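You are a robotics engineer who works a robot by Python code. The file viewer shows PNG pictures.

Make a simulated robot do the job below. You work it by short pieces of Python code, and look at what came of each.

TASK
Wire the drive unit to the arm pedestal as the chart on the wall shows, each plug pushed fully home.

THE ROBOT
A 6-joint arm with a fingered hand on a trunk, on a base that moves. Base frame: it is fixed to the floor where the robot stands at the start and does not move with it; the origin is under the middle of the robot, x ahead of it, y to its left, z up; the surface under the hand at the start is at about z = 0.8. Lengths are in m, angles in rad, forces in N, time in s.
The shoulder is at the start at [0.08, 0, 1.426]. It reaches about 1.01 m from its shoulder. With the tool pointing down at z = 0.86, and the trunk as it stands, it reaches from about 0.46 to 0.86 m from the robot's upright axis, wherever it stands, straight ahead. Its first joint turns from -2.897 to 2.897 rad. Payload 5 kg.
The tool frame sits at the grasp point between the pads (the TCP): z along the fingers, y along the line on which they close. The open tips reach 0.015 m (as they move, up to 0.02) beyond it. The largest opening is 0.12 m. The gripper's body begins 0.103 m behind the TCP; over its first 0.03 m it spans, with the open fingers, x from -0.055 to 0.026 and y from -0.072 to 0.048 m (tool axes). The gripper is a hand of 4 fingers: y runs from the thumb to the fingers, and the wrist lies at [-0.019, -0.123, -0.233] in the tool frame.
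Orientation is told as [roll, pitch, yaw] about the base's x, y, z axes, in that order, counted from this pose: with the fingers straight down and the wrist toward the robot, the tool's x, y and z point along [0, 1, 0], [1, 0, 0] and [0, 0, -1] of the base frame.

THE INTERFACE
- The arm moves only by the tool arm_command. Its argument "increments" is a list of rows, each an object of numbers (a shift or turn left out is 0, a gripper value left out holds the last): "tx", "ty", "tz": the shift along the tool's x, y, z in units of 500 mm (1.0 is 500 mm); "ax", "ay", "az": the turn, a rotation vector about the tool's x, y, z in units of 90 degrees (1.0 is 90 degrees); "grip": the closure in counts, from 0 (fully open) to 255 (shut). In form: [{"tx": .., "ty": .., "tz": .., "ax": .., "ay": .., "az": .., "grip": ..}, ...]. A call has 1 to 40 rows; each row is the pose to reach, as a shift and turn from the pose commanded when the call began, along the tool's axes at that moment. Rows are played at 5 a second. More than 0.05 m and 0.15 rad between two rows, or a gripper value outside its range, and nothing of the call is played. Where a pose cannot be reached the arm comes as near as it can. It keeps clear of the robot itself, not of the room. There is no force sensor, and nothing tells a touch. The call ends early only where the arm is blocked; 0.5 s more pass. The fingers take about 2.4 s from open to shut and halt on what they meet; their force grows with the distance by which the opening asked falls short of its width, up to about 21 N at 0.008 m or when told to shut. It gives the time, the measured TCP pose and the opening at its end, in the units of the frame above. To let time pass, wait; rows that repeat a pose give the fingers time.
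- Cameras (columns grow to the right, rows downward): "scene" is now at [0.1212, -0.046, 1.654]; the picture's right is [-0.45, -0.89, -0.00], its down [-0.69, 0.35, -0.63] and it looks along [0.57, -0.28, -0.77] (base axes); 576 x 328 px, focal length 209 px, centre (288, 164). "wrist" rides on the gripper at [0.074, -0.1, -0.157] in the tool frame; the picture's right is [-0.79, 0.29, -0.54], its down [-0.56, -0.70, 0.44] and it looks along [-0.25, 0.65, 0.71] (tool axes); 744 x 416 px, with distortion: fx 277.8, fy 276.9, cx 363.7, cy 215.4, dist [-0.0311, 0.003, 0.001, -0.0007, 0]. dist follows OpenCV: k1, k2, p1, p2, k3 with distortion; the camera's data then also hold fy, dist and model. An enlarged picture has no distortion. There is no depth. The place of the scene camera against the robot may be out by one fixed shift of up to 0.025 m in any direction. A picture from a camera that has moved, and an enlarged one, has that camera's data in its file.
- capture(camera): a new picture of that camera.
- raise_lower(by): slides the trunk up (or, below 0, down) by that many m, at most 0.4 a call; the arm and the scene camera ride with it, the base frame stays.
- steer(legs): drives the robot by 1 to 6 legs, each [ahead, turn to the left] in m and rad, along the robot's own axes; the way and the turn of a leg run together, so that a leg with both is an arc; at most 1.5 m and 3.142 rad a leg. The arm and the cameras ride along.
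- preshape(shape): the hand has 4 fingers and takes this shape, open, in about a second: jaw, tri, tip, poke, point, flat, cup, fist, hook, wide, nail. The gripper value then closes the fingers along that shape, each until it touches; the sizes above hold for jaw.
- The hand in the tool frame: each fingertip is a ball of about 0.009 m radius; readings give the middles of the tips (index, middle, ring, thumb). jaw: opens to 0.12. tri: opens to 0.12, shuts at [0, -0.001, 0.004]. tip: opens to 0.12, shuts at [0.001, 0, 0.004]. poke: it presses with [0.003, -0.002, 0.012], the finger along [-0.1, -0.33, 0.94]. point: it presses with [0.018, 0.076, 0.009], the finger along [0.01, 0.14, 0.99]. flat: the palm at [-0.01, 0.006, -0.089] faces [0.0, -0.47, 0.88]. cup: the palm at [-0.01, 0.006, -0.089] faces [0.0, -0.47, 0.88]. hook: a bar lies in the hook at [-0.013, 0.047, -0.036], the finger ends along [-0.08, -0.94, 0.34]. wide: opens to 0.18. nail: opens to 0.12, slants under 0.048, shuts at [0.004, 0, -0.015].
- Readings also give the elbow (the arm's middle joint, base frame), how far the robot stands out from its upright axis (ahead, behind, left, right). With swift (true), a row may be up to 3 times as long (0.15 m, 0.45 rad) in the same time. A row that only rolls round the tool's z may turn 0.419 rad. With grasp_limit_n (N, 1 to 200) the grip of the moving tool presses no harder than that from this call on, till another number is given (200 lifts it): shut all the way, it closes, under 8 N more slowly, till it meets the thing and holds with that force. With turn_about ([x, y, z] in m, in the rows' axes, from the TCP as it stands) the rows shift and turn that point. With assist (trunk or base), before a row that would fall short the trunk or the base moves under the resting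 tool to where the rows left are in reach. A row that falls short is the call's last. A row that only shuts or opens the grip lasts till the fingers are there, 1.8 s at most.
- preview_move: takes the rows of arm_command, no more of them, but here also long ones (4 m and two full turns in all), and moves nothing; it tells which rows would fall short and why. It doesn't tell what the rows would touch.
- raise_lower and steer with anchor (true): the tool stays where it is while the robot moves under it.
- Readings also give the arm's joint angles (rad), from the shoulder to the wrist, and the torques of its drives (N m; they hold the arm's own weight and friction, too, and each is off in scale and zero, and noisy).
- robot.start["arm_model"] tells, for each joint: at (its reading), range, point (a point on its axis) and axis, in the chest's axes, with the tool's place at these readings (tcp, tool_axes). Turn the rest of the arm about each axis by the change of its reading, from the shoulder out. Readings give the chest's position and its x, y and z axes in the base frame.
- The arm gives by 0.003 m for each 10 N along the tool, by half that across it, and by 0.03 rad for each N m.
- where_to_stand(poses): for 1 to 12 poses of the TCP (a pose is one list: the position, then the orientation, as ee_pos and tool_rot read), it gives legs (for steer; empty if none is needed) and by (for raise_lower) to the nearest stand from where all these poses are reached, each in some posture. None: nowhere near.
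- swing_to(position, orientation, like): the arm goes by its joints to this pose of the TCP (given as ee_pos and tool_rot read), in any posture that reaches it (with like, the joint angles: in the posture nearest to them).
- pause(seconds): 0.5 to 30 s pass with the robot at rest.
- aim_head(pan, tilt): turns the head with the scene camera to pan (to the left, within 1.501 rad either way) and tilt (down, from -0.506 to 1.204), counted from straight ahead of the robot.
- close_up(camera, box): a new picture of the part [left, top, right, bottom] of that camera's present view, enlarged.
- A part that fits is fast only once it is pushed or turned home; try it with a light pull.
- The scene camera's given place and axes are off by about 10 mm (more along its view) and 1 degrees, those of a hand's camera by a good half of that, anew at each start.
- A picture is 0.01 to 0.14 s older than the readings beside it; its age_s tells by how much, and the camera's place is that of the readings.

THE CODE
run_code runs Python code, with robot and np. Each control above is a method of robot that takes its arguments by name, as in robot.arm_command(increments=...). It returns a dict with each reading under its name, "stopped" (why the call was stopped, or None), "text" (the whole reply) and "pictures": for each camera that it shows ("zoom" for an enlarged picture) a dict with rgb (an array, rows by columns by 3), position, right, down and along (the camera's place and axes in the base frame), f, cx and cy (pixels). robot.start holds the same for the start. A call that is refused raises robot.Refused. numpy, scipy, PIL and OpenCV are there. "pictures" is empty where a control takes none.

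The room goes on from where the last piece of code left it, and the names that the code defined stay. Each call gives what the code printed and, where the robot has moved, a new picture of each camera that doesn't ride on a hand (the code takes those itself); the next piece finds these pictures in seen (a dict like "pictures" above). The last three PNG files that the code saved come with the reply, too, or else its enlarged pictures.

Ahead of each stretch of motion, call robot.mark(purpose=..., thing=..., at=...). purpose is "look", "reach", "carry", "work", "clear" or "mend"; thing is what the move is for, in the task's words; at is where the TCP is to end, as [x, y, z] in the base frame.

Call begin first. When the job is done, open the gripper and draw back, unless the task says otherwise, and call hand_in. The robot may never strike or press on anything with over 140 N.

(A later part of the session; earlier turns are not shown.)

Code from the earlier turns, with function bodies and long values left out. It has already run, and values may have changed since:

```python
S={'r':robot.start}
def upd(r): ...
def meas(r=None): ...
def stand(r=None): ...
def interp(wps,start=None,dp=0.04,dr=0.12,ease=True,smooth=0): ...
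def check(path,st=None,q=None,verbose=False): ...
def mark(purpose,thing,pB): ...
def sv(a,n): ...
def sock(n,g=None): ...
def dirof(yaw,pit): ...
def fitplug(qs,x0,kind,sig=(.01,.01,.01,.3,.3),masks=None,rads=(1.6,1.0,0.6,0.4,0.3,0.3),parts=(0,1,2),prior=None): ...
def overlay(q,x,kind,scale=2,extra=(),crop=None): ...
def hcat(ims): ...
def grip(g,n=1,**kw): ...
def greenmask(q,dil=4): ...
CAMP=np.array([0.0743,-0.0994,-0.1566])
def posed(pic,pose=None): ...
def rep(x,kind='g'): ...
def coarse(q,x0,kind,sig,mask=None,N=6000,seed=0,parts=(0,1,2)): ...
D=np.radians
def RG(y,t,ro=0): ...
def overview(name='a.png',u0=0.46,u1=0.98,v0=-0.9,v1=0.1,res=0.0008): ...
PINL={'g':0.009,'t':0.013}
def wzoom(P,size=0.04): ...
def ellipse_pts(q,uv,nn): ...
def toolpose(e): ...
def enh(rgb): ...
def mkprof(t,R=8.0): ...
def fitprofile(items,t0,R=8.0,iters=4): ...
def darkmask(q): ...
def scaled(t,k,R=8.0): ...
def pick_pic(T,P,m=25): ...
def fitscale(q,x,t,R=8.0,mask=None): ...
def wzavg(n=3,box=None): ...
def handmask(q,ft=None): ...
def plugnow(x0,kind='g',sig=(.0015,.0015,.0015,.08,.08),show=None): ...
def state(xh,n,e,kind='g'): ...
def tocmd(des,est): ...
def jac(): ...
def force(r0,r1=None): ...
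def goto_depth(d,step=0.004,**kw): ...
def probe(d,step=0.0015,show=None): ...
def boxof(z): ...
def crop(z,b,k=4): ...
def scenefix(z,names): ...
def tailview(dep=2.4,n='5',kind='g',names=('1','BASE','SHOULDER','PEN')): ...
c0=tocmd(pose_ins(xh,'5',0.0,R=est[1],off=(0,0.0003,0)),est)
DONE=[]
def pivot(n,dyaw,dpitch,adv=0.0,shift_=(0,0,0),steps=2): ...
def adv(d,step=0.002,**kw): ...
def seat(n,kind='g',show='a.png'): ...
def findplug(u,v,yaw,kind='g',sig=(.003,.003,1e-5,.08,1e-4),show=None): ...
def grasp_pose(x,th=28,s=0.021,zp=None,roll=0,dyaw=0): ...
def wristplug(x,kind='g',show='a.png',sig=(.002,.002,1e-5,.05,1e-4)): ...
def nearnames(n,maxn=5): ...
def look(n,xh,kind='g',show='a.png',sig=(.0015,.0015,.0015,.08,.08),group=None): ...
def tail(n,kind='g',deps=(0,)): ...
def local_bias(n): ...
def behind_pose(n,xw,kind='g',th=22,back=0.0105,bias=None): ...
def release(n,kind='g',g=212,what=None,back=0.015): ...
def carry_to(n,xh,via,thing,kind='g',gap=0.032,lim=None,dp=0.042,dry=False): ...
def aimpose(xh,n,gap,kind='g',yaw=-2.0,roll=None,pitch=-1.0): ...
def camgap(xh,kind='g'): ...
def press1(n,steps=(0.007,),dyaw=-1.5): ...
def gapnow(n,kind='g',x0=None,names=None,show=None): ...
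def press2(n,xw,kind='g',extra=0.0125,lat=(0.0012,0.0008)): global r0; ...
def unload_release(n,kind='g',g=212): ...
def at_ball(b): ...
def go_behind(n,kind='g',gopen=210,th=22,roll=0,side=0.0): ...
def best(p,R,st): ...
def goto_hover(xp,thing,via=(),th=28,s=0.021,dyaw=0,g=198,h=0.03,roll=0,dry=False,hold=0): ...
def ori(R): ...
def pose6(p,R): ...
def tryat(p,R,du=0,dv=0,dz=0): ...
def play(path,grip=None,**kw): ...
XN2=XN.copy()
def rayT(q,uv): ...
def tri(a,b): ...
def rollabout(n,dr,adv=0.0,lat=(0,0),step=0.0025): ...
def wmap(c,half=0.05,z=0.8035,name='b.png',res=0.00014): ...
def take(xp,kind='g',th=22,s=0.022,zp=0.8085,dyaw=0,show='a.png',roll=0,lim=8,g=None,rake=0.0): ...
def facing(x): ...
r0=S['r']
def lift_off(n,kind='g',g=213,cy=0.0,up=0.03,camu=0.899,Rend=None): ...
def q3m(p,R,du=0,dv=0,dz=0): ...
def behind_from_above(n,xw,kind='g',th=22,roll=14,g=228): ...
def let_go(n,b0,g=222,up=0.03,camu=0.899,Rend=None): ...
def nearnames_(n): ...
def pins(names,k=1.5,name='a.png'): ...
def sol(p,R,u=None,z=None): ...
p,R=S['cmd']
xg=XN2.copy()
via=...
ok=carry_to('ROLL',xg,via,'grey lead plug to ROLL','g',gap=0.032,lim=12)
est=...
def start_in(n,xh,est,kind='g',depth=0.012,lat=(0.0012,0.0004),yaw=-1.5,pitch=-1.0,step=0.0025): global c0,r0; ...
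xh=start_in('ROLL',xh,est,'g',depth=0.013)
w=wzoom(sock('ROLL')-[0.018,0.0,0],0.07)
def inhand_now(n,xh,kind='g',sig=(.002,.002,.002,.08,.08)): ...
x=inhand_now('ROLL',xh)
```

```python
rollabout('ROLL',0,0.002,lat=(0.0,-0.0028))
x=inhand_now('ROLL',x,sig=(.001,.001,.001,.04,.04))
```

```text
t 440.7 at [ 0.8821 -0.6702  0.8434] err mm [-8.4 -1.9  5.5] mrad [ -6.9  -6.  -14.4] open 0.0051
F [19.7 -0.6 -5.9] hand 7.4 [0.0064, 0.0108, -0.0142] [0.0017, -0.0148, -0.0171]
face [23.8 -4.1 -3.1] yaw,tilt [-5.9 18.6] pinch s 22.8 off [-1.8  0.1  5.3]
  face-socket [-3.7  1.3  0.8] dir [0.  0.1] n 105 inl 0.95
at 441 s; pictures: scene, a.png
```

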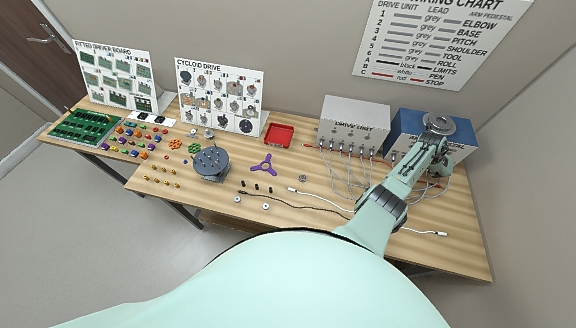

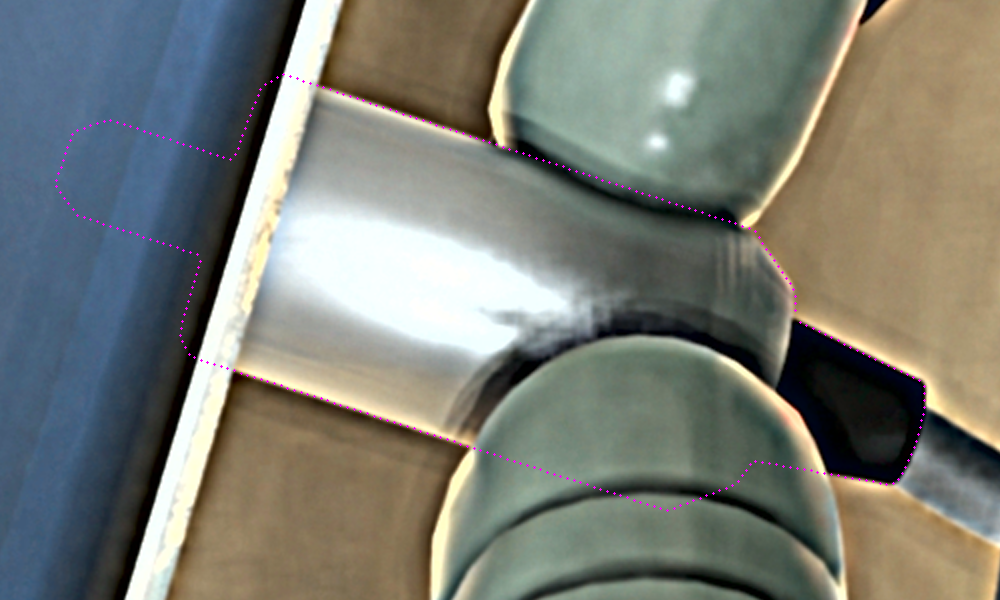

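```python
p,R=S['cmd']; pm=meas()[0]; p1=pm-np.array([-0.0008,-0.0017,0.0007])+[-0.0003,0,-0.001]
Re=RG(0,20,6); pe=p1+[0,0.002,0.035]; pe[0]=0.899-(Re@CAMP)[0]; mark('clear','plug in ROLL',pe)
play([(0.5*(p+p1),R),(p1,R),(p1,R),(p1+[0,0.001,0.0005],R),(p1+[0,0.0015,0.001],R),(p1+[0,0.002,0.002],R)],grip=[None,None,216,216,216,216])
play(interp([(p1+[0,0.002,0.016],R,0.006),(pe,Re,0.016)],ease=False))
DONE.append('ROLL')
pins(['SHOULDER','ELBOW','ROLL','PITCH','TOOL'])
im=overview('b.png',v1=0.15)
```

```text
t 443.2 at [ 0.8816 -0.6671  0.8457] err mm [-1.  -0.6  2. ] mrad [ 2.4 -3.8 -2.1] open 0.0228
t 444.5 at [ 0.8829 -0.6669  0.877 ] err mm [ 0.1 -0.4  0.3] mrad [1.3 3.1 4.8] open 0.0202
cam [ 0.8993 -0.5863  1.0591]
at 445 s; pictures: scene, a.png, b.png
```

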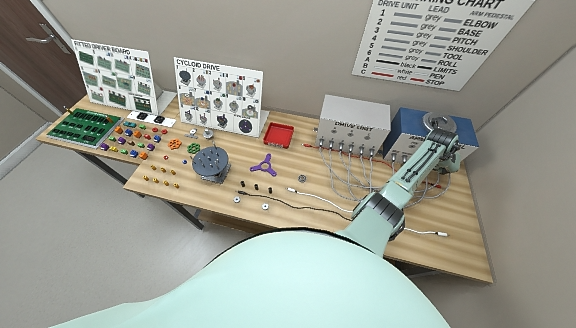

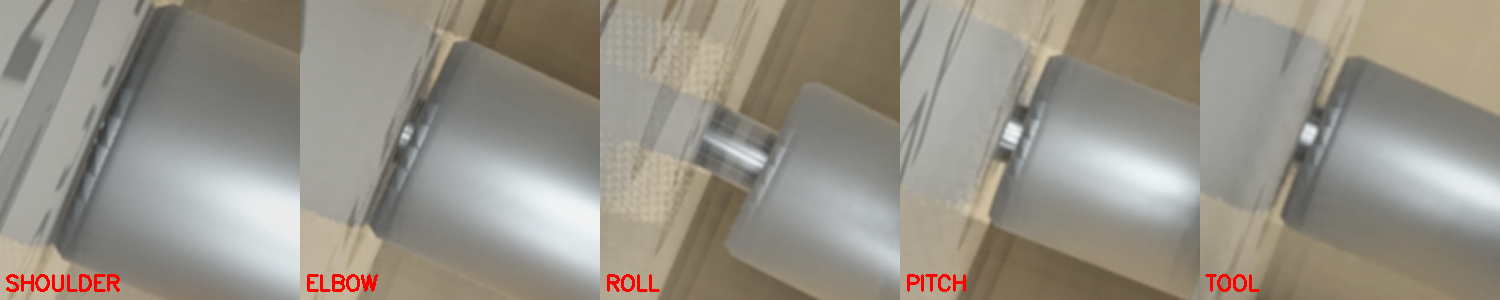

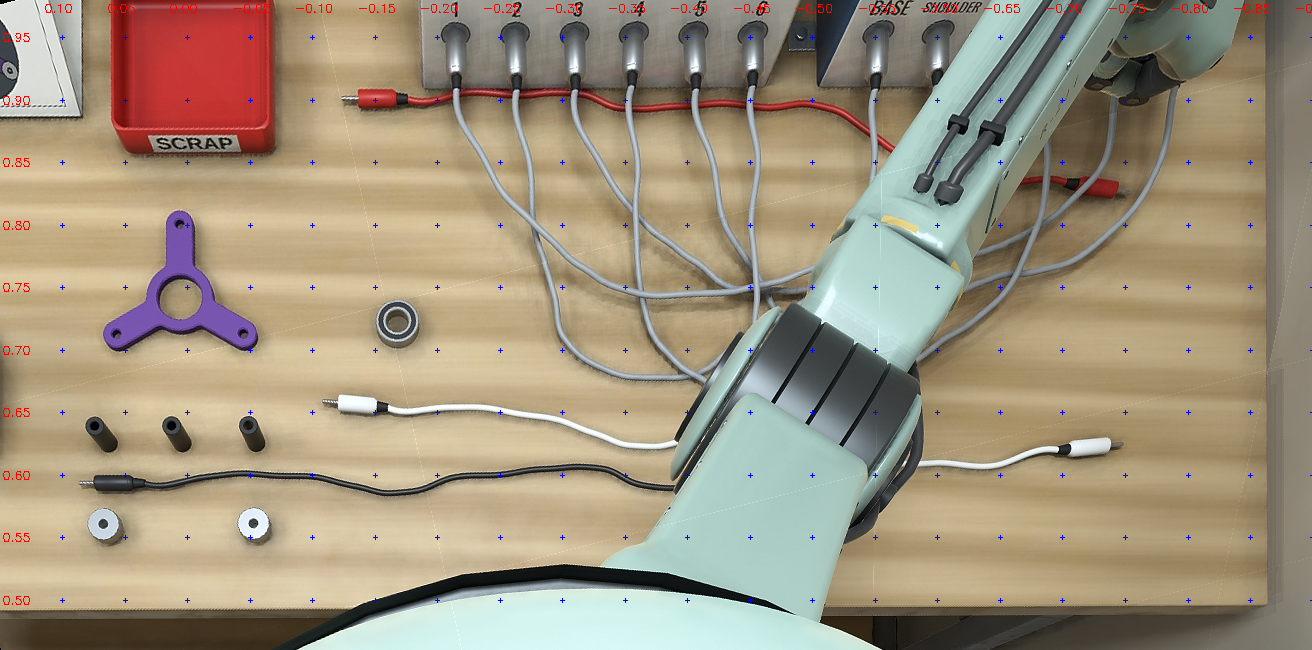

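```python
TIPC=np.array([0.001,0.0,0.004])
def presspose(n,s,th=16,roll=3,dz=0.0):
    R=RG(0,th,roll); c=sock(n)+[-s,0,dz]; return c-R@TIPC,R
for z in (1.37,1.33,1.30):
    print(z,[(n,sol(*presspose(n,0.025),None,z)) for n in ('TOOL','PITCH','BASE','5','1')])
print(sol(*presspose('TOOL',0.025,22),None,1.33))
```

```text
1.37 [('TOOL', None), ('PITCH', ([0.6, 0.87, 0.65, -0.42, -1.0, 1.21], 0.61)), ('BASE', ([0.35, 0.57, 1.22, -0.48, -1.35, 1.33], 0.65)), ('5', ([0.11, 0.48, 1.37, -0.56, -1.52, 1.5], 0.49)), ('1', ([-0.21, 0.5, 1.33, -0.64, -1.68, 1.76], 0.33))]
1.33 [('TOOL', ([0.66, 1.0, 0.5, -0.39, -0.97, 1.16], 0.47)), ('PITCH', ([0.6, 0.85, 0.8, -0.39, -1.13, 1.15], 0.77)), ('BASE', ([0.35, 0.58, 1.31, -0.48, -1.45, 1.28], 0.56)), ('5', ([0.11, 0.5, 1.45, -0.56, -1.61, 1.44], 0.4)), ('1', ([-0.21, 0.52, 1.41, -0.65, -1.77, 1.7], 0.24))]
1.3 [('TOOL', ([0.66, 0.98, 0.64, -0.36, -1.07, 1.11], 0.61)), ('PITCH', ([0.6, 0.85, 0.89, -0.37, -1.21, 1.11], 0.8)), ('BASE', ([0.35, 0.6, 1.36, -0.47, -1.51, 1.25], 0.49)), ('5', ([0.11, 0.52, 1.5, -0.57, -1.67, 1.4], 0.34)), ('1', ([-0.21, 0.55, 1.46, -0.66, -1.83, 1.65], 0.18))]
([0.68, 0.89, 0.69, -0.32, -0.96, 1.14], 0.66)
at 445 s; pictures: none, as the robot has not moved
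```

```python
ph,Rh=presspose('ROLL',0.049,dz=0.03); mark('reach','plug in ROLL, to press it home',ph-[0,0,0.03])
dz=-0.065
play(interp([(ph-[0,0,dz],Rh)],dp=0.035)); c=S['cmd']
r=upd(robot.preshape(shape='tip')); print(r['opening'],r['fingertips'])
r=grip(232); print(r['fingertips'])
r=upd(robot.raise_lower(by=dz)); S['cmd']=(c[0]+[0,0,dz],c[1]); print(r['stopped'],np.round(stand(),4),((meas()[0]-S['cmd'][0])*1e3).round(1),r['fingertips'],r['opening'])
xw=gapnow('ROLL','g',x0=np.r_[sock('ROLL')-[0.0055,0,0],0,D(3)],show='a.png')
w=robot.close_up(camera='wrist',box=[280,100,560,380])['pictures']['zoom']; sv((255*(w['rgb']/255.)**0.6).astype(np.uint8),'b.png')
```

```text
t 445.7 at [ 0.8564 -0.6692  0.9526] err mm [-0.6 -0.3  0.5] mrad [ 0.6 -0.7 -2.5] open 0.0202
0.1119 [[-0.0001, 0.0665, 0.0039], [-0.0105, -0.0038, -0.0562], [-0.0324, -0.0077, -0.0653], [0.003, -0.0684, 0.0027]]
t 449.1 open 0.0091 [0.0013, 0.0149, 0.005] [-0.0007, -0.0157, 0.0043] None
[[0.0013, 0.0149, 0.005], [-0.0105, -0.0038, -0.0562], [-0.0324, -0.0077, -0.0653], [-0.0007, -0.0157, 0.0043]]
None [ 0.1607 -0.2252  0.0078  1.3051] [-1.8 -0.8  2.2] [[0.0013, 0.0149, 0.005], [-0.0105, -0.0038, -0.0562], [-0.0324, -0.0077, -0.0653], [-0.0006, -0.0161, 0.0043]] 0.0088
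  face-socket [-5.3  1.1  0.7] yaw,pitch [-4.4  0.9] inl 0.97 s 44.1 off [  0.7   3.1 -30.9] p-cmd [-0.5  0.8  1.7]
at 451 s; pictures: scene, a.png, b.png
```

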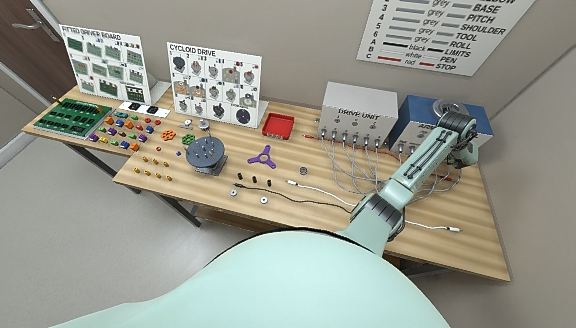

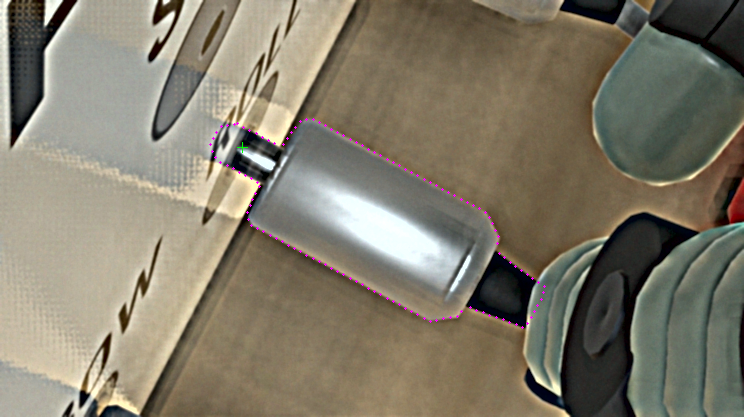

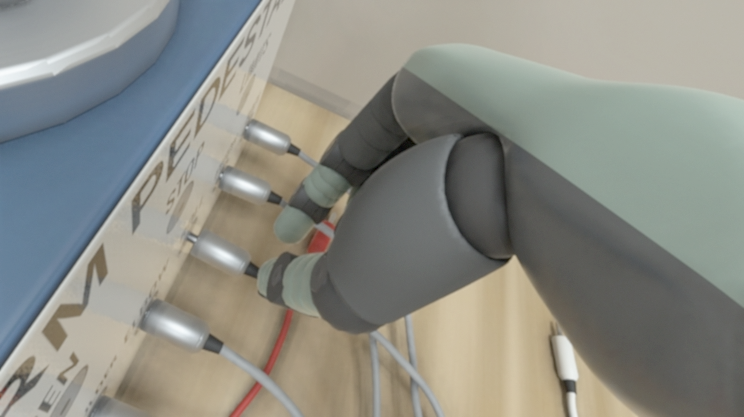

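```python
S['what']='plug in ROLL, pressed home'; b0=S['bias_now'].copy(); p,R=S['cmd']; c=S['pinch'].copy()
a=dirof(*xw[3:]); tb=xw[:3]-0.042*a
p1=p+(tb-c); p2=p+(np.r_[xw[0]-0.037,sock('ROLL')[1]+0.0005,sock('ROLL')[2]]-c)
mark('work',S['what'],p2+[0.007,0,0])
r0=play(interp([(p1+[0,0,0.012],R,0.012),(p1,R,0.006),(p2,R,0.003)],ease=False))
xw=gapnow('ROLL','g',x0=xw,show='a.png'); print(S['r']['fingertips'][0],S['r']['fingertips'][3]); b0=S['bias_now'].copy()
```

```text
t 452.2 at [ 0.8637 -0.6698  0.8579] err mm [-1.   0.1  1.7] mrad [ 0.6 -0.7 -2.5] open 0.0088
  face-socket [-5.5  0.6  0. ] yaw,pitch [-2.1  3.6] inl 0.99 s 36.3 off [ 0.1  1.7 -1.3] p-cmd [-0.1  0.5  0.7]
[0.0013, 0.0149, 0.005] [-0.0006, -0.0161, 0.0043]
at 452 s; pictures: scene, a.png
```

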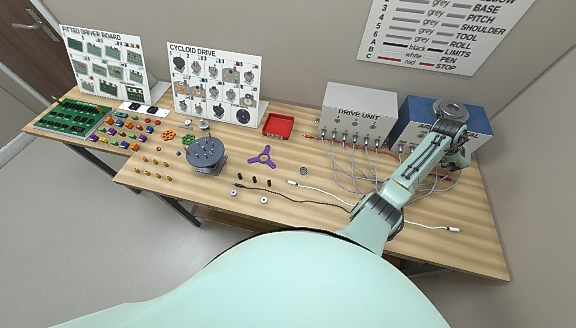

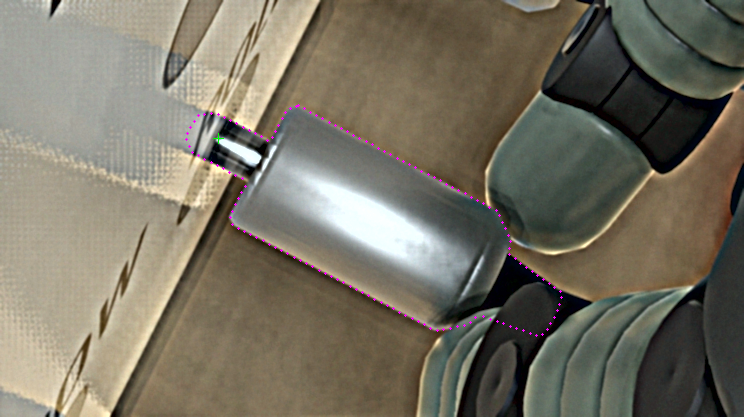

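```python
p,R=S['cmd']; play([(p+[0,0.0008,-0.0015],R)],grip=255,grasp_limit_n=200); r0=grip(255); p,R=S['cmd']
r=play(interp([(p+[0.002,-0.0008,0.002],R,0.002),(p+[0.014,0.0012,0.0032],R,0.003)],ease=False)); print('F',force(r0).round(1),r['fingertips'][0],r['fingertips'][3])
xw=gapnow('ROLL','g',x0=np.r_[sock('ROLL')-[0.002,0,0],0,0],show='a.png')
```

```text
t 452.9 at [ 0.8629 -0.6714  0.8564] err mm [-1.7 -2.4  1.7] mrad [ 0.6 -0.7 -4.5] open 0.0001
t 453.6 open 0.0001 [0.0027, 0.0067, 0.0054] [-0.0003, -0.0126, 0.0044] None
t 455.2 at [ 0.8684 -0.6711  0.8573] err mm [-10.3  -3.3  -0.6] mrad [  4.7  11.2 -14.9] open 0.0001
F [17.7  3.9  3.3] [0.0018, 0.0082, 0.0066] [-0.0038, -0.0111, 0.0039]
no rings
  face-socket [-1.4 -0.6 -0.1] yaw,pitch [-0.   5.4] inl 0.93 s 37.1 off [ 0.3  0.3 -2.7] p-cmd [-9.7 -3.5  0. ]
at 455 s; pictures: scene, a.png
```

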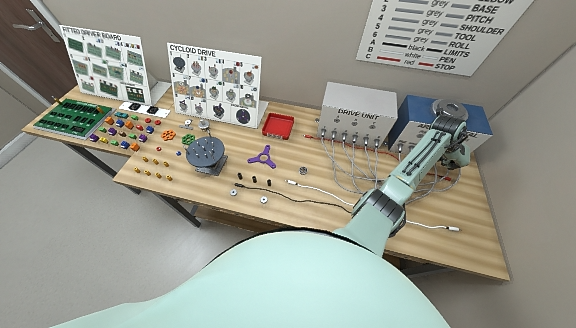

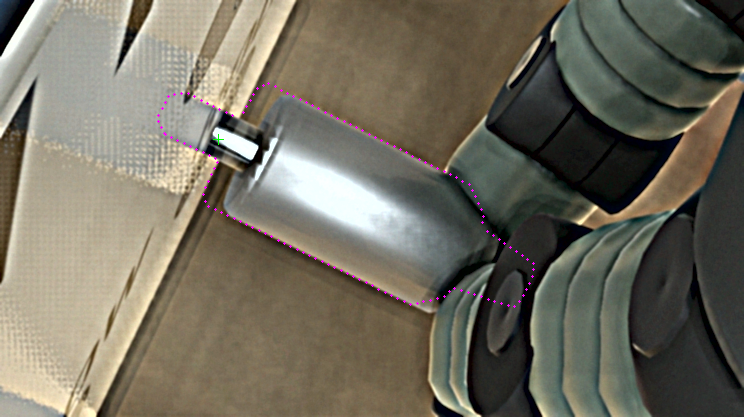

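```python
def plugat(n,x0,kind='g',sig=(.002,.001,.001,.06,.08),show='a.png',moff=None):
    pm,Rm=meas(); pm=pm+(S['moff'] if moff is None else moff)
    q=posed(wzoom(sock(n)-[0.018,0,0],0.035),(pm,Rm)); m=greenmask(q,3)
    def pr(x):
        a=dirof(*x[3:]); g=sock(n)[0]-x[0]; t=x[:3]+a*g/a[0]; return (t-sock(n))[1:]/0.001
    xc,sc=coarse(q,x0,kind,sig,m,parts=(1,2)); xw,info=fitplug([q],xc,kind,masks=[m],rads=(.6,.4,.3,.25),parts=(1,2),prior=pr)
    ft=np.array(S['r']['fingertips']); c=pm+Rm@((ft[0]+ft[3])/2); a=dirof(*xw[3:]); s=(xw[:3]-c)@a
    print('  face-socket',((xw[:3]-sock(n))*1e3).round(1),'yaw,pitch',np.degrees(xw[3:]).round(1),'inl %.2f'%info['inl'],'s %.1f'%(s*1e3),'off',((xw[:3]-s*a-c)*1e3).round(1),'pinch-axis',((c-sock(n))*1e3).round(1))
    q['rgb']=enh(q['rgb']); sv(overlay(q,xw,kind,2,crop=(sock(n)-[0.018,0,0],1100,700),extra=[sock(n)]),show); return xw
S['moff']=np.array([0.0009,0.0004,-0.001])
xw=plugat('ROLL',np.r_[sock('ROLL')-[0.005,0,0],0,D(8)])
```

```text
face-socket [-3.9  0.3 -1.3] yaw,pitch [1.5 8.6] inl 1.00 s 34.2 off [ 0.6 -0.3 -3.9] pinch-axis [-38.3  -0.3  -2.5]
at 455 s; pictures: a.png
```

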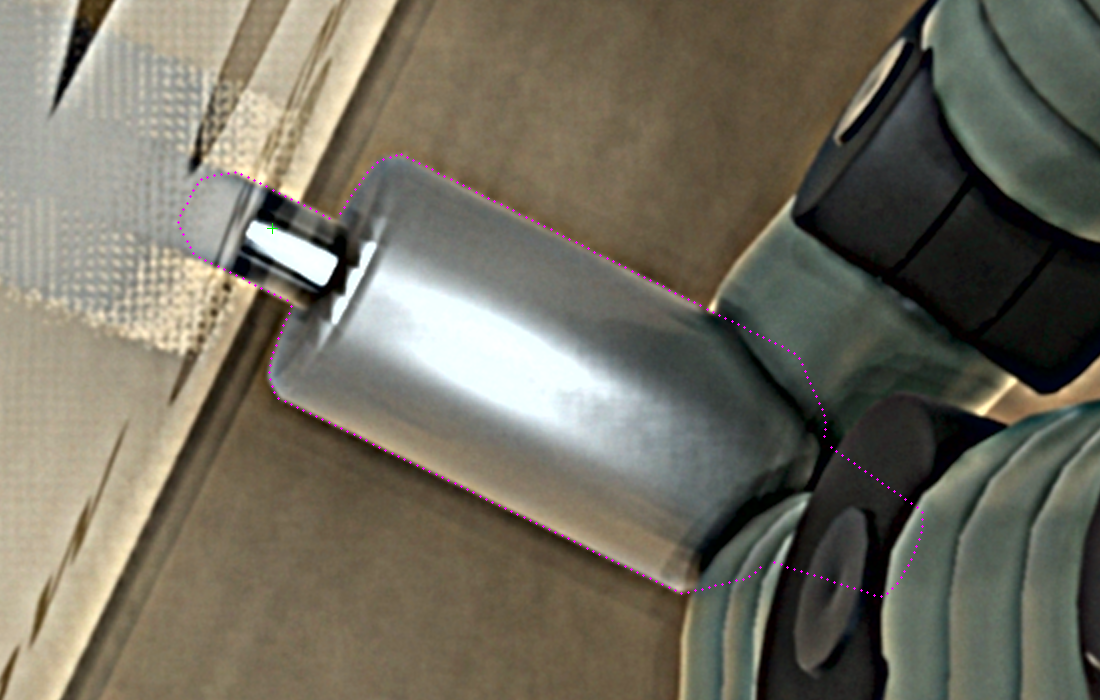

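```python
mark('mend',S['what'],S['cmd'][0])
p,R=S['cmd']; pm=meas()[0]; p1=pm-np.array([-0.001,0.0,0.0017])+[-0.002,0,0.0015]
play([(0.5*(p+p1),R),(p1,R),(p1,R),(p1,R),(p1,R)],grip=[None,None,229,229,229])
xw=plugat('ROLL',np.r_[sock('ROLL')-[0.0045,0,0],0,D(4)]); print(S['r']['fingertips'][0],S['r']['fingertips'][3])
```

```text
t 457.0 at [ 0.8669 -0.672   0.8574] err mm [-0.5 -0.9  0.3] mrad [-0.4  1.3 -3.4] open 0.0123
  face-socket [-4.  -0.5 -0.8] yaw,pitch [0.6 5.7] inl 0.99 s 34.0 off [ 0.4  1.9 -3.7] pinch-axis [-38.3  -2.7  -0.5]
[0.0021, 0.0155, 0.0054] [-0.0001, -0.0155, 0.0022]
at 457 s; pictures: scene, a.png
```

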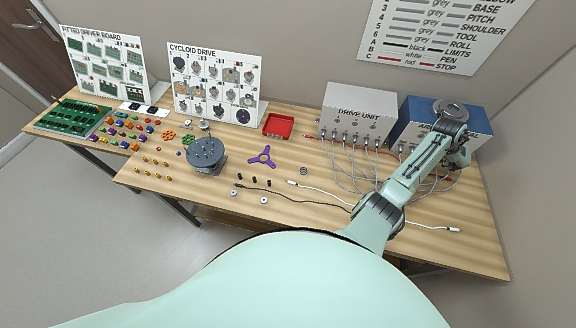

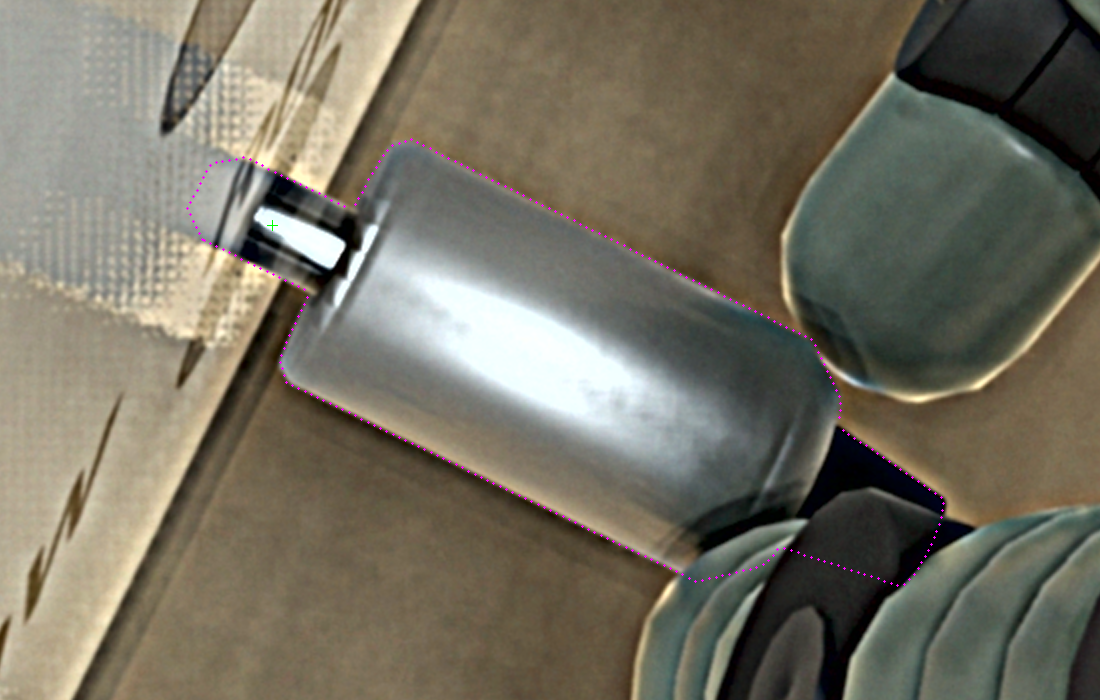

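```python
S['moff']=np.array([-0.0002,0.0004,-0.001])
p,R=S['cmd']
p1=p+[-0.002,0.0019,0]; p2=p1+[0,0,-0.0062]
play([(p1,R),(0.5*(p1+p2),R),(p2,R),(p2,R),(p2,R),(p2,R),(p2+[0.0005,0.0004,0.002],R),(p2+[0.001,0.0008,0.0042],R)],grip=[None,None,None,243,243,243,243,243])
r0=S['r']; xw=plugat('ROLL',np.r_[sock('ROLL')-[0.005,0,0],0,D(1)]); print(S['r']['fingertips'][0],S['r']['fingertips'][3])
```

```text
t 459.9 at [ 0.8644 -0.671   0.8566] err mm [-1.9 -2.5  1.5] mrad [-0.4  3.2 -4.3] open 0.0044
  face-socket [-5.5 -1.1  0.3] yaw,pitch [1.4 0.4] inl 0.99 s 36.3 off [ 0.  -0.5  1.4] pinch-axis [-41.8  -1.5  -1.3]
[0.0021, 0.0114, 0.0055] [-0.0001, -0.0119, 0.0021]
at 460 s; pictures: scene, a.png
```

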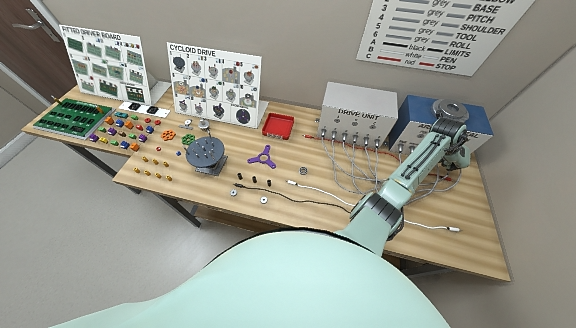

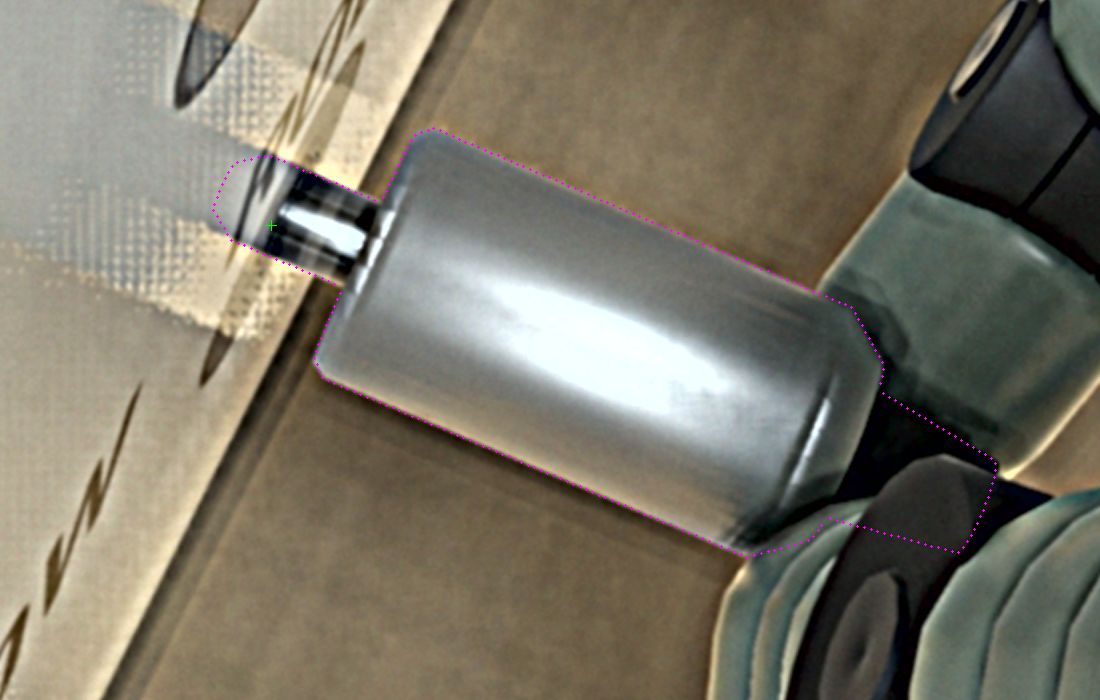

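```python
mark('work',S['what'],S['cmd'][0]+[0.006,0,0]); p,R=S['cmd']
r=play(interp([(p+[0.002,0.001,0],R,0.002),(p+[0.011,0.0025,0.001],R,0.003)],ease=False)); print('F',force(r0).round(1),r['fingertips'][0],r['fingertips'][3])
xw=plugat('ROLL',np.r_[sock('ROLL')-[0.003,0,0],0,0],sig=(.003,.001,.001,.06,.08))
```

```text
t 461.3 at [ 0.8764 -0.6668  0.855 ] err mm [-1.  -0.9 -1.1] mrad [ 3.6  1.2 -4.4] open 0.003
F [ 0.4 -1.2  0.6] [0.0021, 0.0132, 0.0058] [-0.0019, -0.0152, 0.0028]
  face-socket [-3.4  1.   0.4] yaw,pitch [-0.4  3.4] inl 0.91 s 27.4 off [-0.2 -2.3  2.3] pinch-axis [-30.6   3.5  -3.6]
at 461 s; pictures: scene, a.png
```

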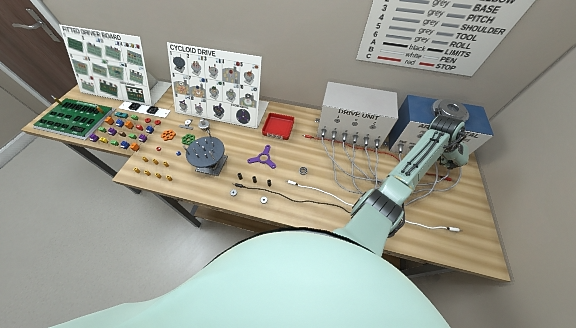

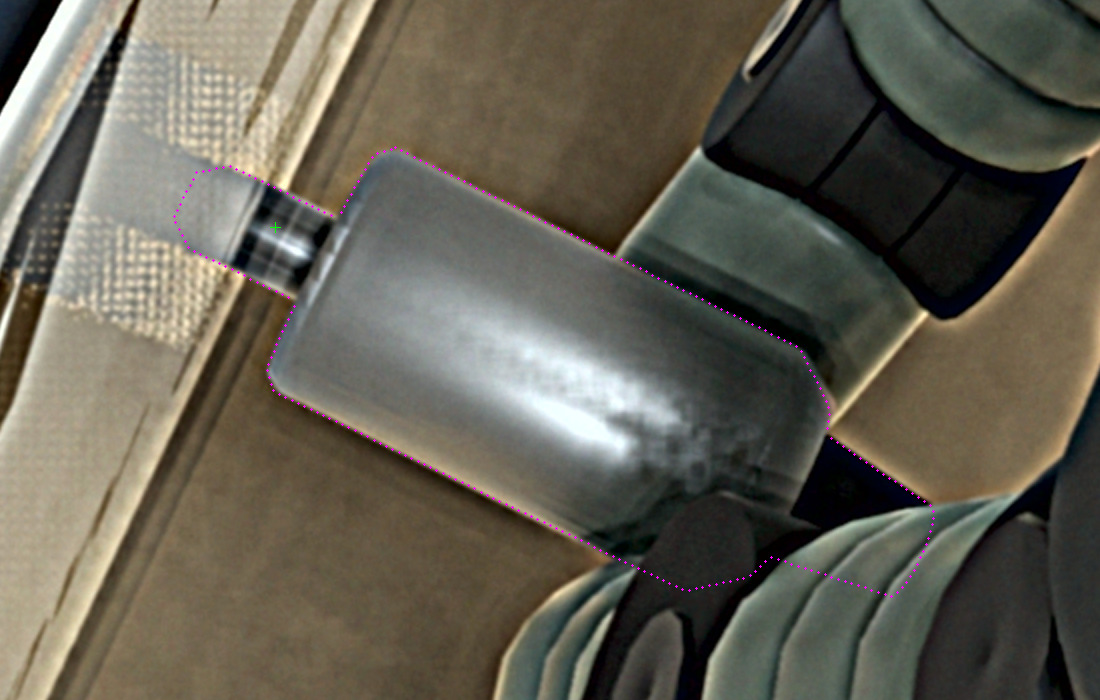

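```python
mark('mend',S['what'],S['cmd'][0]+[-0.009,0,0])
p,R=S['cmd']; grip(212)
p1=p+[-0.0092,-0.0025,0.0003]
play([(0.5*(p+p1),R),(p1,R),(p1,R)],grip=[None,None,255]); r0=grip(255)
xw=plugat('ROLL',np.r_[sock('ROLL')-[0.0045,0,0],0,D(2)]); print(S['r']['fingertips'][0],S['r']['fingertips'][3])
```

```text
t 463.0 open 0.0204 [0.0005, 0.0194, 0.0047] [-0.0003, -0.0199, 0.0035] None
t 464.8 at [ 0.8666 -0.6691  0.8567] err mm [-1.6 -0.6  0.3] mrad [ 0.6  2.2 -4.4] open 0.007
t 465.6 open 0.0056 [0.0034, 0.0091, 0.0045] [-0.002, -0.0062, 0.0006] None
  face-socket [-5.8 -0.8  1. ] yaw,pitch [ 4.  -6.8] inl 0.95 s 36.0 off [ 0.8 -0.6  6.4] pinch-axis [-42.2  -2.7  -1.2]
[0.0034, 0.0091, 0.0045] [-0.002, -0.0062, 0.0006]
at 466 s; pictures: scene, a.png
```

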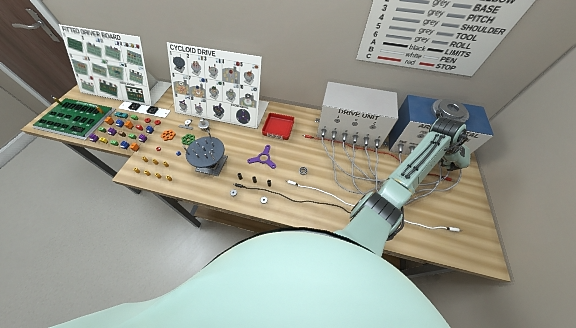

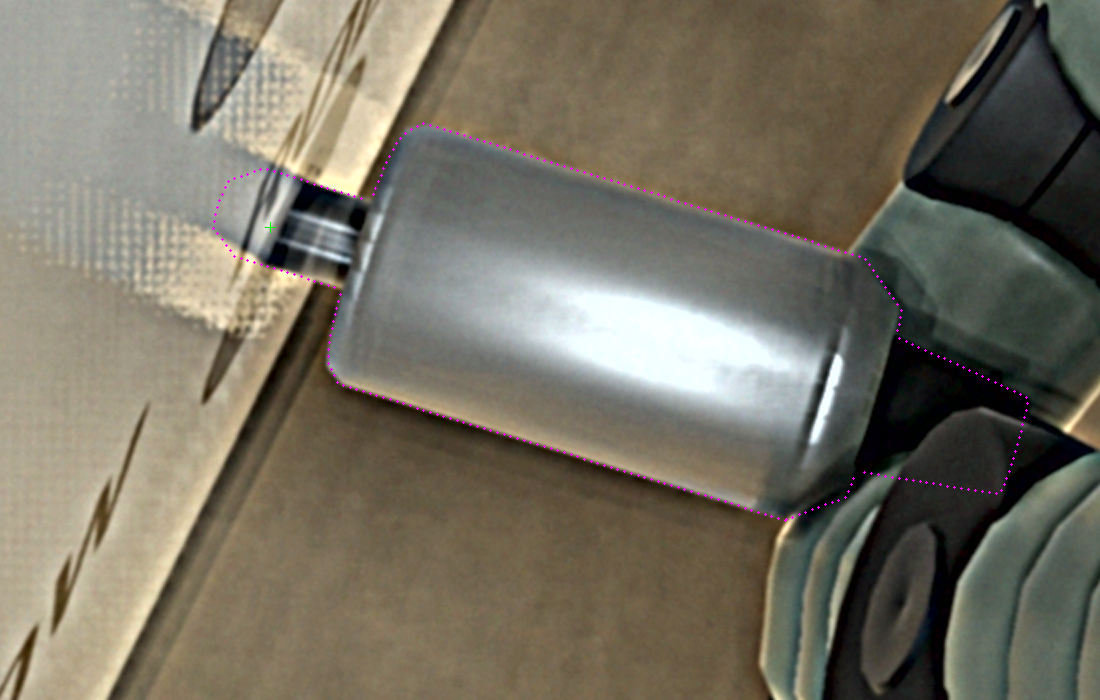

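```python
p,R=S['cmd']
p1=p+[0.0,0.0015,-0.002]
play([(p1,R),(p1,R),(p1,R),(p1,R)],grip=[None,212,212,212]); 
xw=plugat('ROLL',np.r_[sock('ROLL')-[0.0055,0,0],0,D(1)]); print(S['r']['fingertips'][0],S['r']['fingertips'][3])
```

```text
t 467.1 at [ 0.8683 -0.6672  0.8555] err mm [ 0.1 -0.2  1.1] mrad [ 1.6  0.2 -3.5] open 0.0179
  face-socket [-4.9 -0.1  0.6] yaw,pitch [ 1.9 -3.7] inl 0.96 s 32.5 off [ 0.5 -3.2  6.7] pinch-axis [-37.9   2.   -4. ]
[0.0015, 0.02, 0.0068] [-0.0003, -0.0196, 0.0038]
at 467 s; pictures: scene, a.png
```

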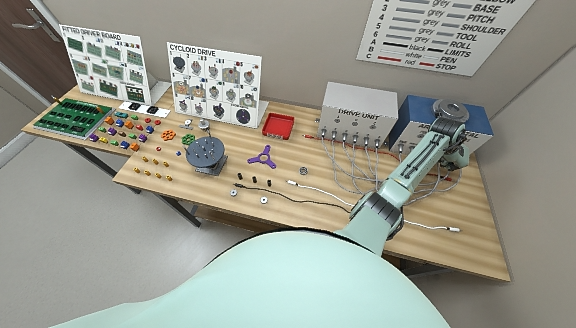

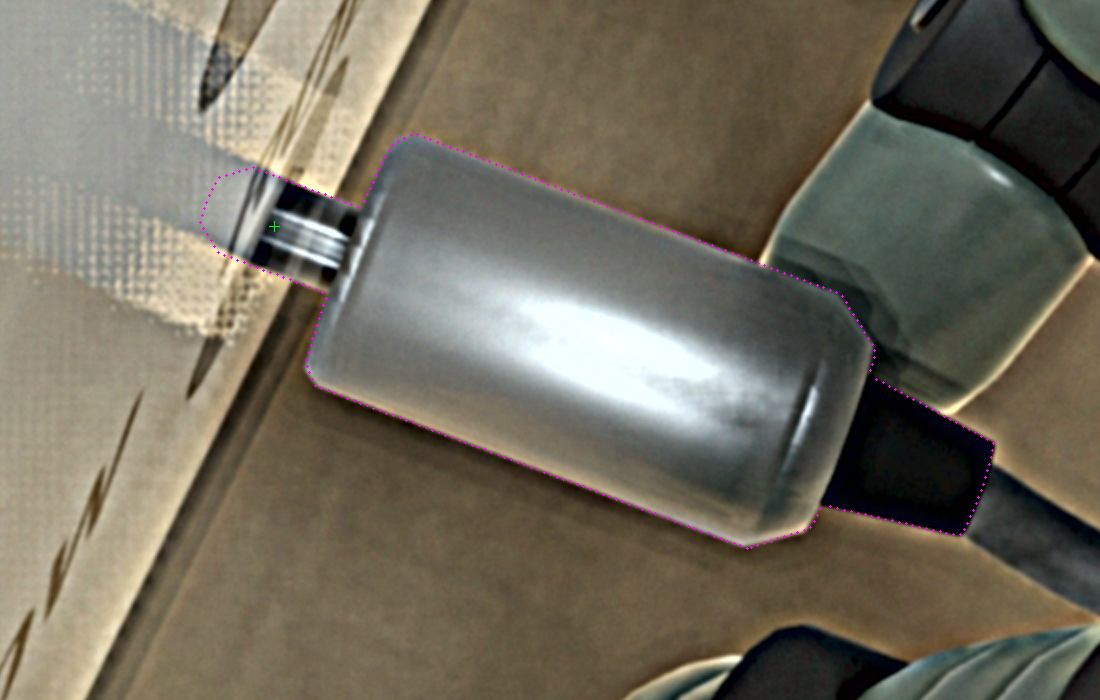

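```python
p,R=S['cmd']; p1=p+[0.003,-0.0025,0.005]; mark('work',S['what'],p1+[0.005,0,0])
play([(p+[0,-0.002,0.003],R),(p1,R),(p1,R),(p1,R)],grip=[None,None,None,255]); r0=grip(255)
xw=plugat('ROLL',xw,sig=(.001,.001,.001,.04,.04)); print(S['r']['fingertips'][0],S['r']['fingertips'][3])
```

```text
t 469.1 at [ 0.8692 -0.6701  0.8601] err mm [-2.  -0.6  0.7] mrad [ 1.6  0.2 -3.5] open 0.0066
t 469.4 open 0.0064 [0.0021, 0.0123, 0.0045] [-0.0009, -0.0132, 0.0036] None
  face-socket [-5.5  0.1  0.2] yaw,pitch [ 0.3 -3.3] inl 0.98 s 32.0 off [0.  0.2 0.1] pinch-axis [-37.5  -0.2   2. ]
[0.0021, 0.0123, 0.0045] [-0.0009, -0.0132, 0.0036]
at 469 s; pictures: scene, a.png
```

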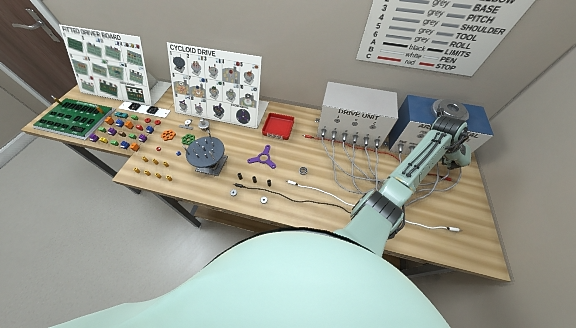

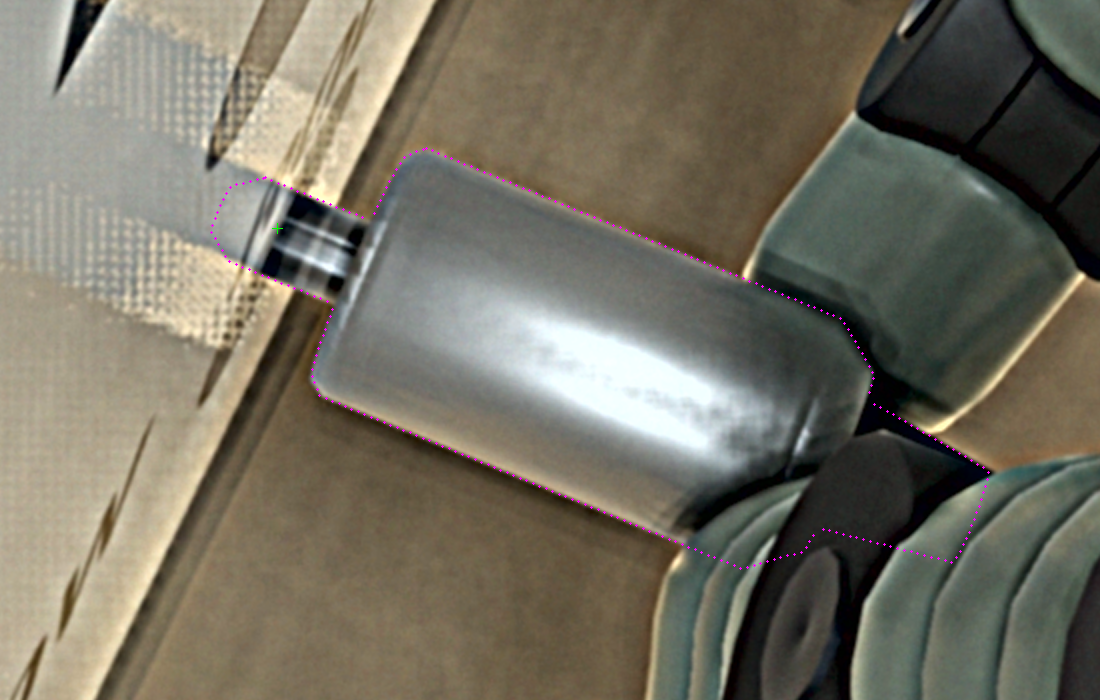

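```python
p,R=S['cmd']
r=play(interp([(p+[0.002,0.0003,-0.001],R,0.002),(p+[0.012,0.002,-0.0005],R,0.003)],ease=False)); print('F',force(r0).round(1),r['fingertips'][0],r['fingertips'][3])
xw=plugat('ROLL',np.r_[sock('ROLL')-[0.002,0,0],0,0],sig=(.003,.001,.001,.06,.08))
```

```text
t 470.9 at [ 0.8758 -0.6703  0.859 ] err mm [-7.4 -2.9  0.1] mrad [  3.7   7.2 -10.1] open 0.0064
F [11.4  1.9  1.4] [0.0029, 0.0128, 0.0049] [-0.0023, -0.012, 0.0017]
  face-socket [-0.5 -0.3  0.4] yaw,pitch [ 0.6 -1. ] inl 0.99 s 30.8 off [-0.   0.8 -0.4] pinch-axis [-31.3  -1.5   1.3]
at 471 s; pictures: scene, a.png
```

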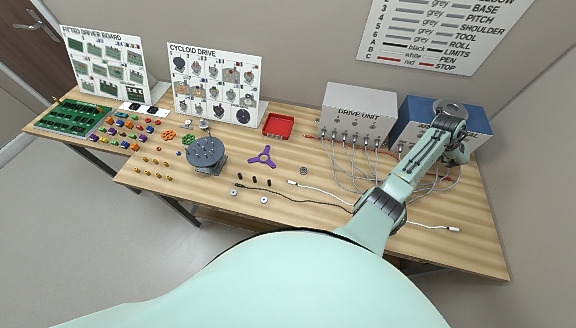

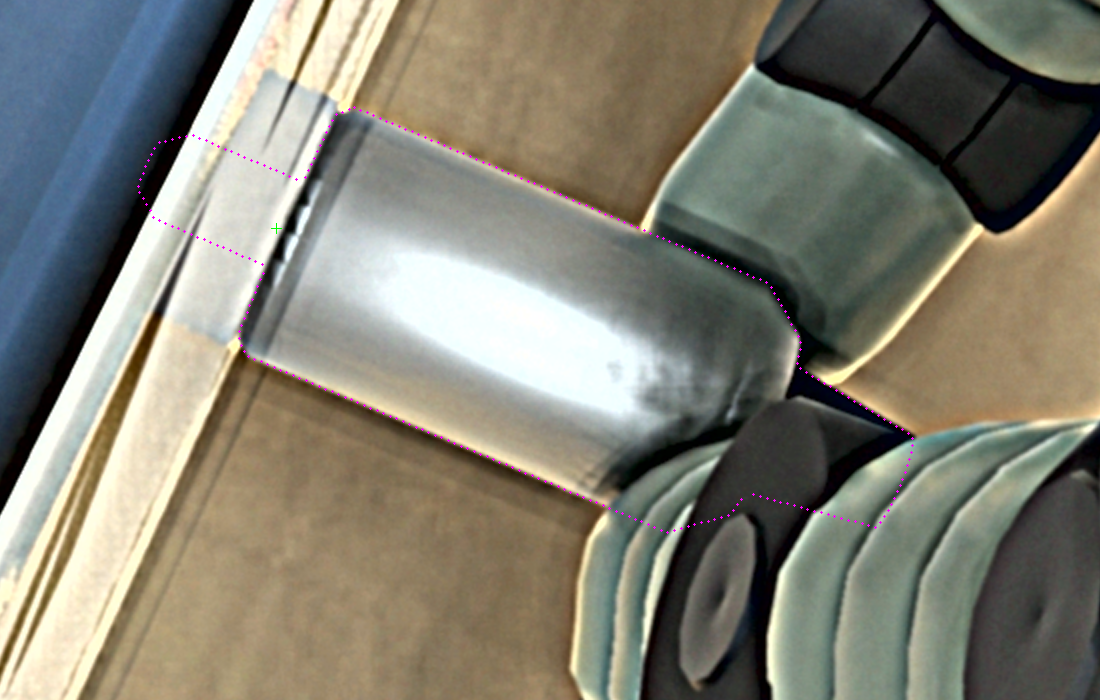

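```python
UB=np.array([-0.001,-0.0004,0.0008])   # reading minus command when unloaded
def tip_next(n,gap,g=219,th=16,kind='g',sg=0.031):
    """let go of the present plug, hop over, and take plug n by its chamfer"""
    global r0
    p,R=S['cmd']; pm=meas()[0]; p1=pm-UB+[-0.0005,0,0]
    pn,Rn=presspose(n,gap+sg,th); pn=pn-UB-S['moff']; up=np.array([0,0,0.027])
    mark('clear','plug pressed home',p1+up)
    play([(0.5*(p+p1),R),(p1,R),(p1,R),(p1,R)],grip=[None,None,g,g])
    S['what']='plug in %s, pressed home'%n; mark('reach',S['what'],pn)
    path=interp([(p1+[-0.002,0,0.014],R,0.014),(p1+[-0.004,0,0]+up,R,0.02),(pn+[-0.003,0,0]+up,Rn,0.035),(pn+[-0.001,0,0.01],Rn,0.017),(pn,Rn,0.008)],ease=False,smooth=0); check(path)
    play(path+[(pn,Rn)],grip=[None]*len(path)+[255]); r0=S['r']
    xw=plugat(n,np.r_[sock(n)-[gap,0,0],0,0],kind); print('  tips',S['r']['fingertips'][0],S['r']['fingertips'][3],S['r']['opening']); return xw
def tip_push(n,xw,extra=0.0105,lat=(0.002,0.0012),kind='g'):
    p,R=S['cmd']; a=dirof(*xw[3:]); d=0.031*a; d[0]=0     # brings the tail onto the axis
    gap=sock(n)[0]-xw[0]; mark('work',S['what'],p+[gap,0,0])
    r=play(interp([(p+d*0.8+[0.002,0,0],R,0.003),(p+d*0.8+[gap+extra,lat[0],lat[1]],R,0.0035)],ease=False)); print('F',force(r0).round(1),r['fingertips'][0],r['fingertips'][3])
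    return plugat(n,np.r_[sock(n),0,0],kind)
p,R=S['cmd']; r=play([(p+[0.003,0.0008,0],R)]); print('F',force(r0).round(1)); pins(['ROLL'],name='b.png')
xw=tip_next('PITCH',0.0022)
```

```text
t 471.5 at [ 0.8776 -0.6703  0.8592] err mm [-8.5 -3.7  0.3] mrad [  3.7   9.2 -10. ] open 0.0062
F [12.9  2.2  1.1]
cam [ 0.9084 -0.5809  1.0352]
t 473.5 at [ 0.8778 -0.6706  0.8594] err mm [-0.3 -0.7  1. ] mrad [ 0.6  0.3 -3.5] open 0.0184
rows 6 min margin 0.64 max joint step 0.09 end q [ 0.61  0.83  0.92 -0.37 -1.22  1.1 ]
t 476.3 at [ 0.8715 -0.7159  0.8579] err mm [-2.6 -2.   0.6] mrad [ 1.6  1.2 -7.4] open 0.0069
  face-socket [-0.8 -0.6 -0.2] yaw,pitch [0.1 3.5] inl 0.99 s 34.3 off [ 0.1  0.6 -2.4] pinch-axis [-35.2  -1.3   0.1]
  tips [0.0019, 0.0103, 0.004] [-0.0004, -0.0109, 0.0032] 0.0069
at 476 s; pictures: scene, b.png, a.png
```

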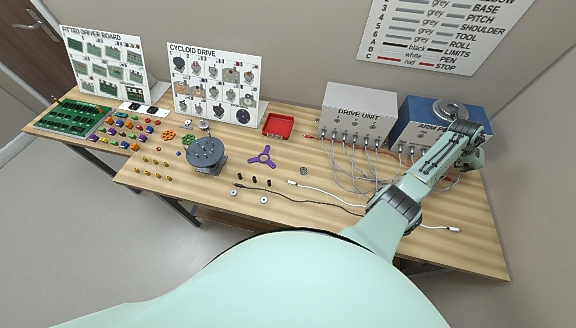

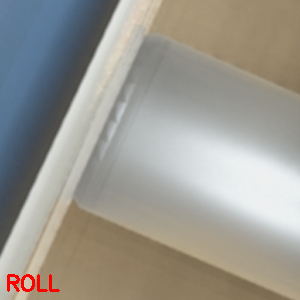

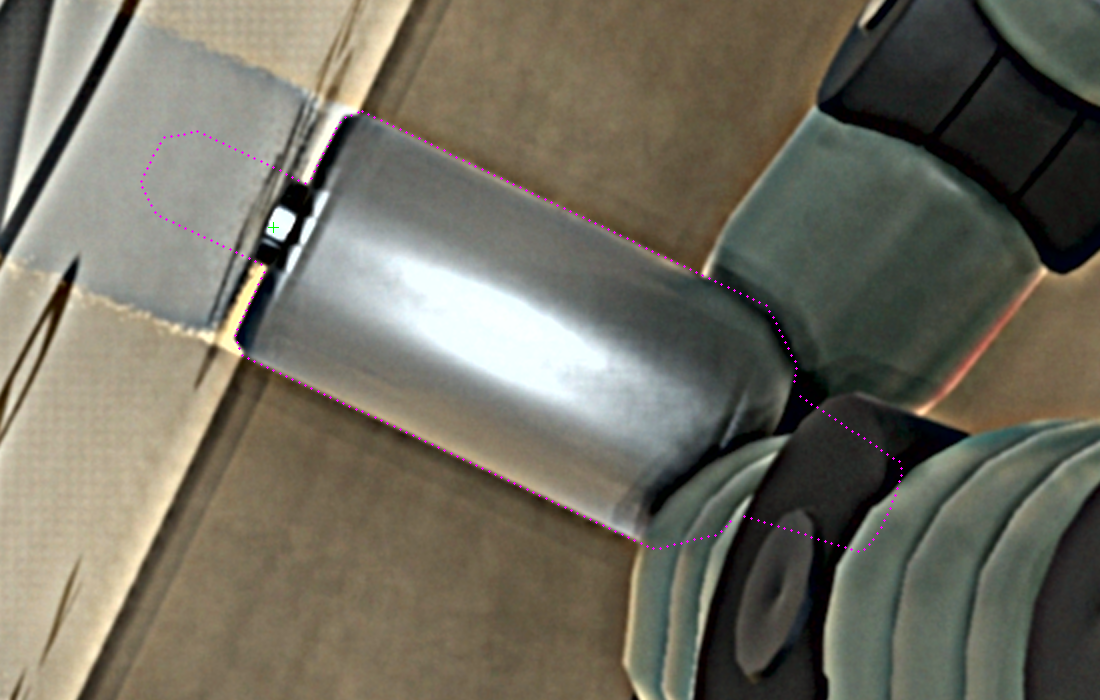

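```python
xw[0]-=0.0007
xw=tip_push('PITCH',xw,extra=0.011,lat=(0.003,0.0005))
```

```text
t 477.5 at [ 0.8801 -0.7147  0.8613] err mm [-6.5 -3.9  2. ] mrad [ 2.7  8.2 -6.1] open 0.006
F [ 7.1  0.5 -1.6] [0.0018, 0.0132, 0.0049] [-0.0065, -0.0134, 0.0031]
  face-socket [-4.9 -0.3 -0.5] yaw,pitch [-2.5  5.1] inl 0.95 s 24.2 off [ 0.5  1.  -4.9] pinch-axis [-29.5  -0.2   2.3]
at 478 s; pictures: scene, a.png
```

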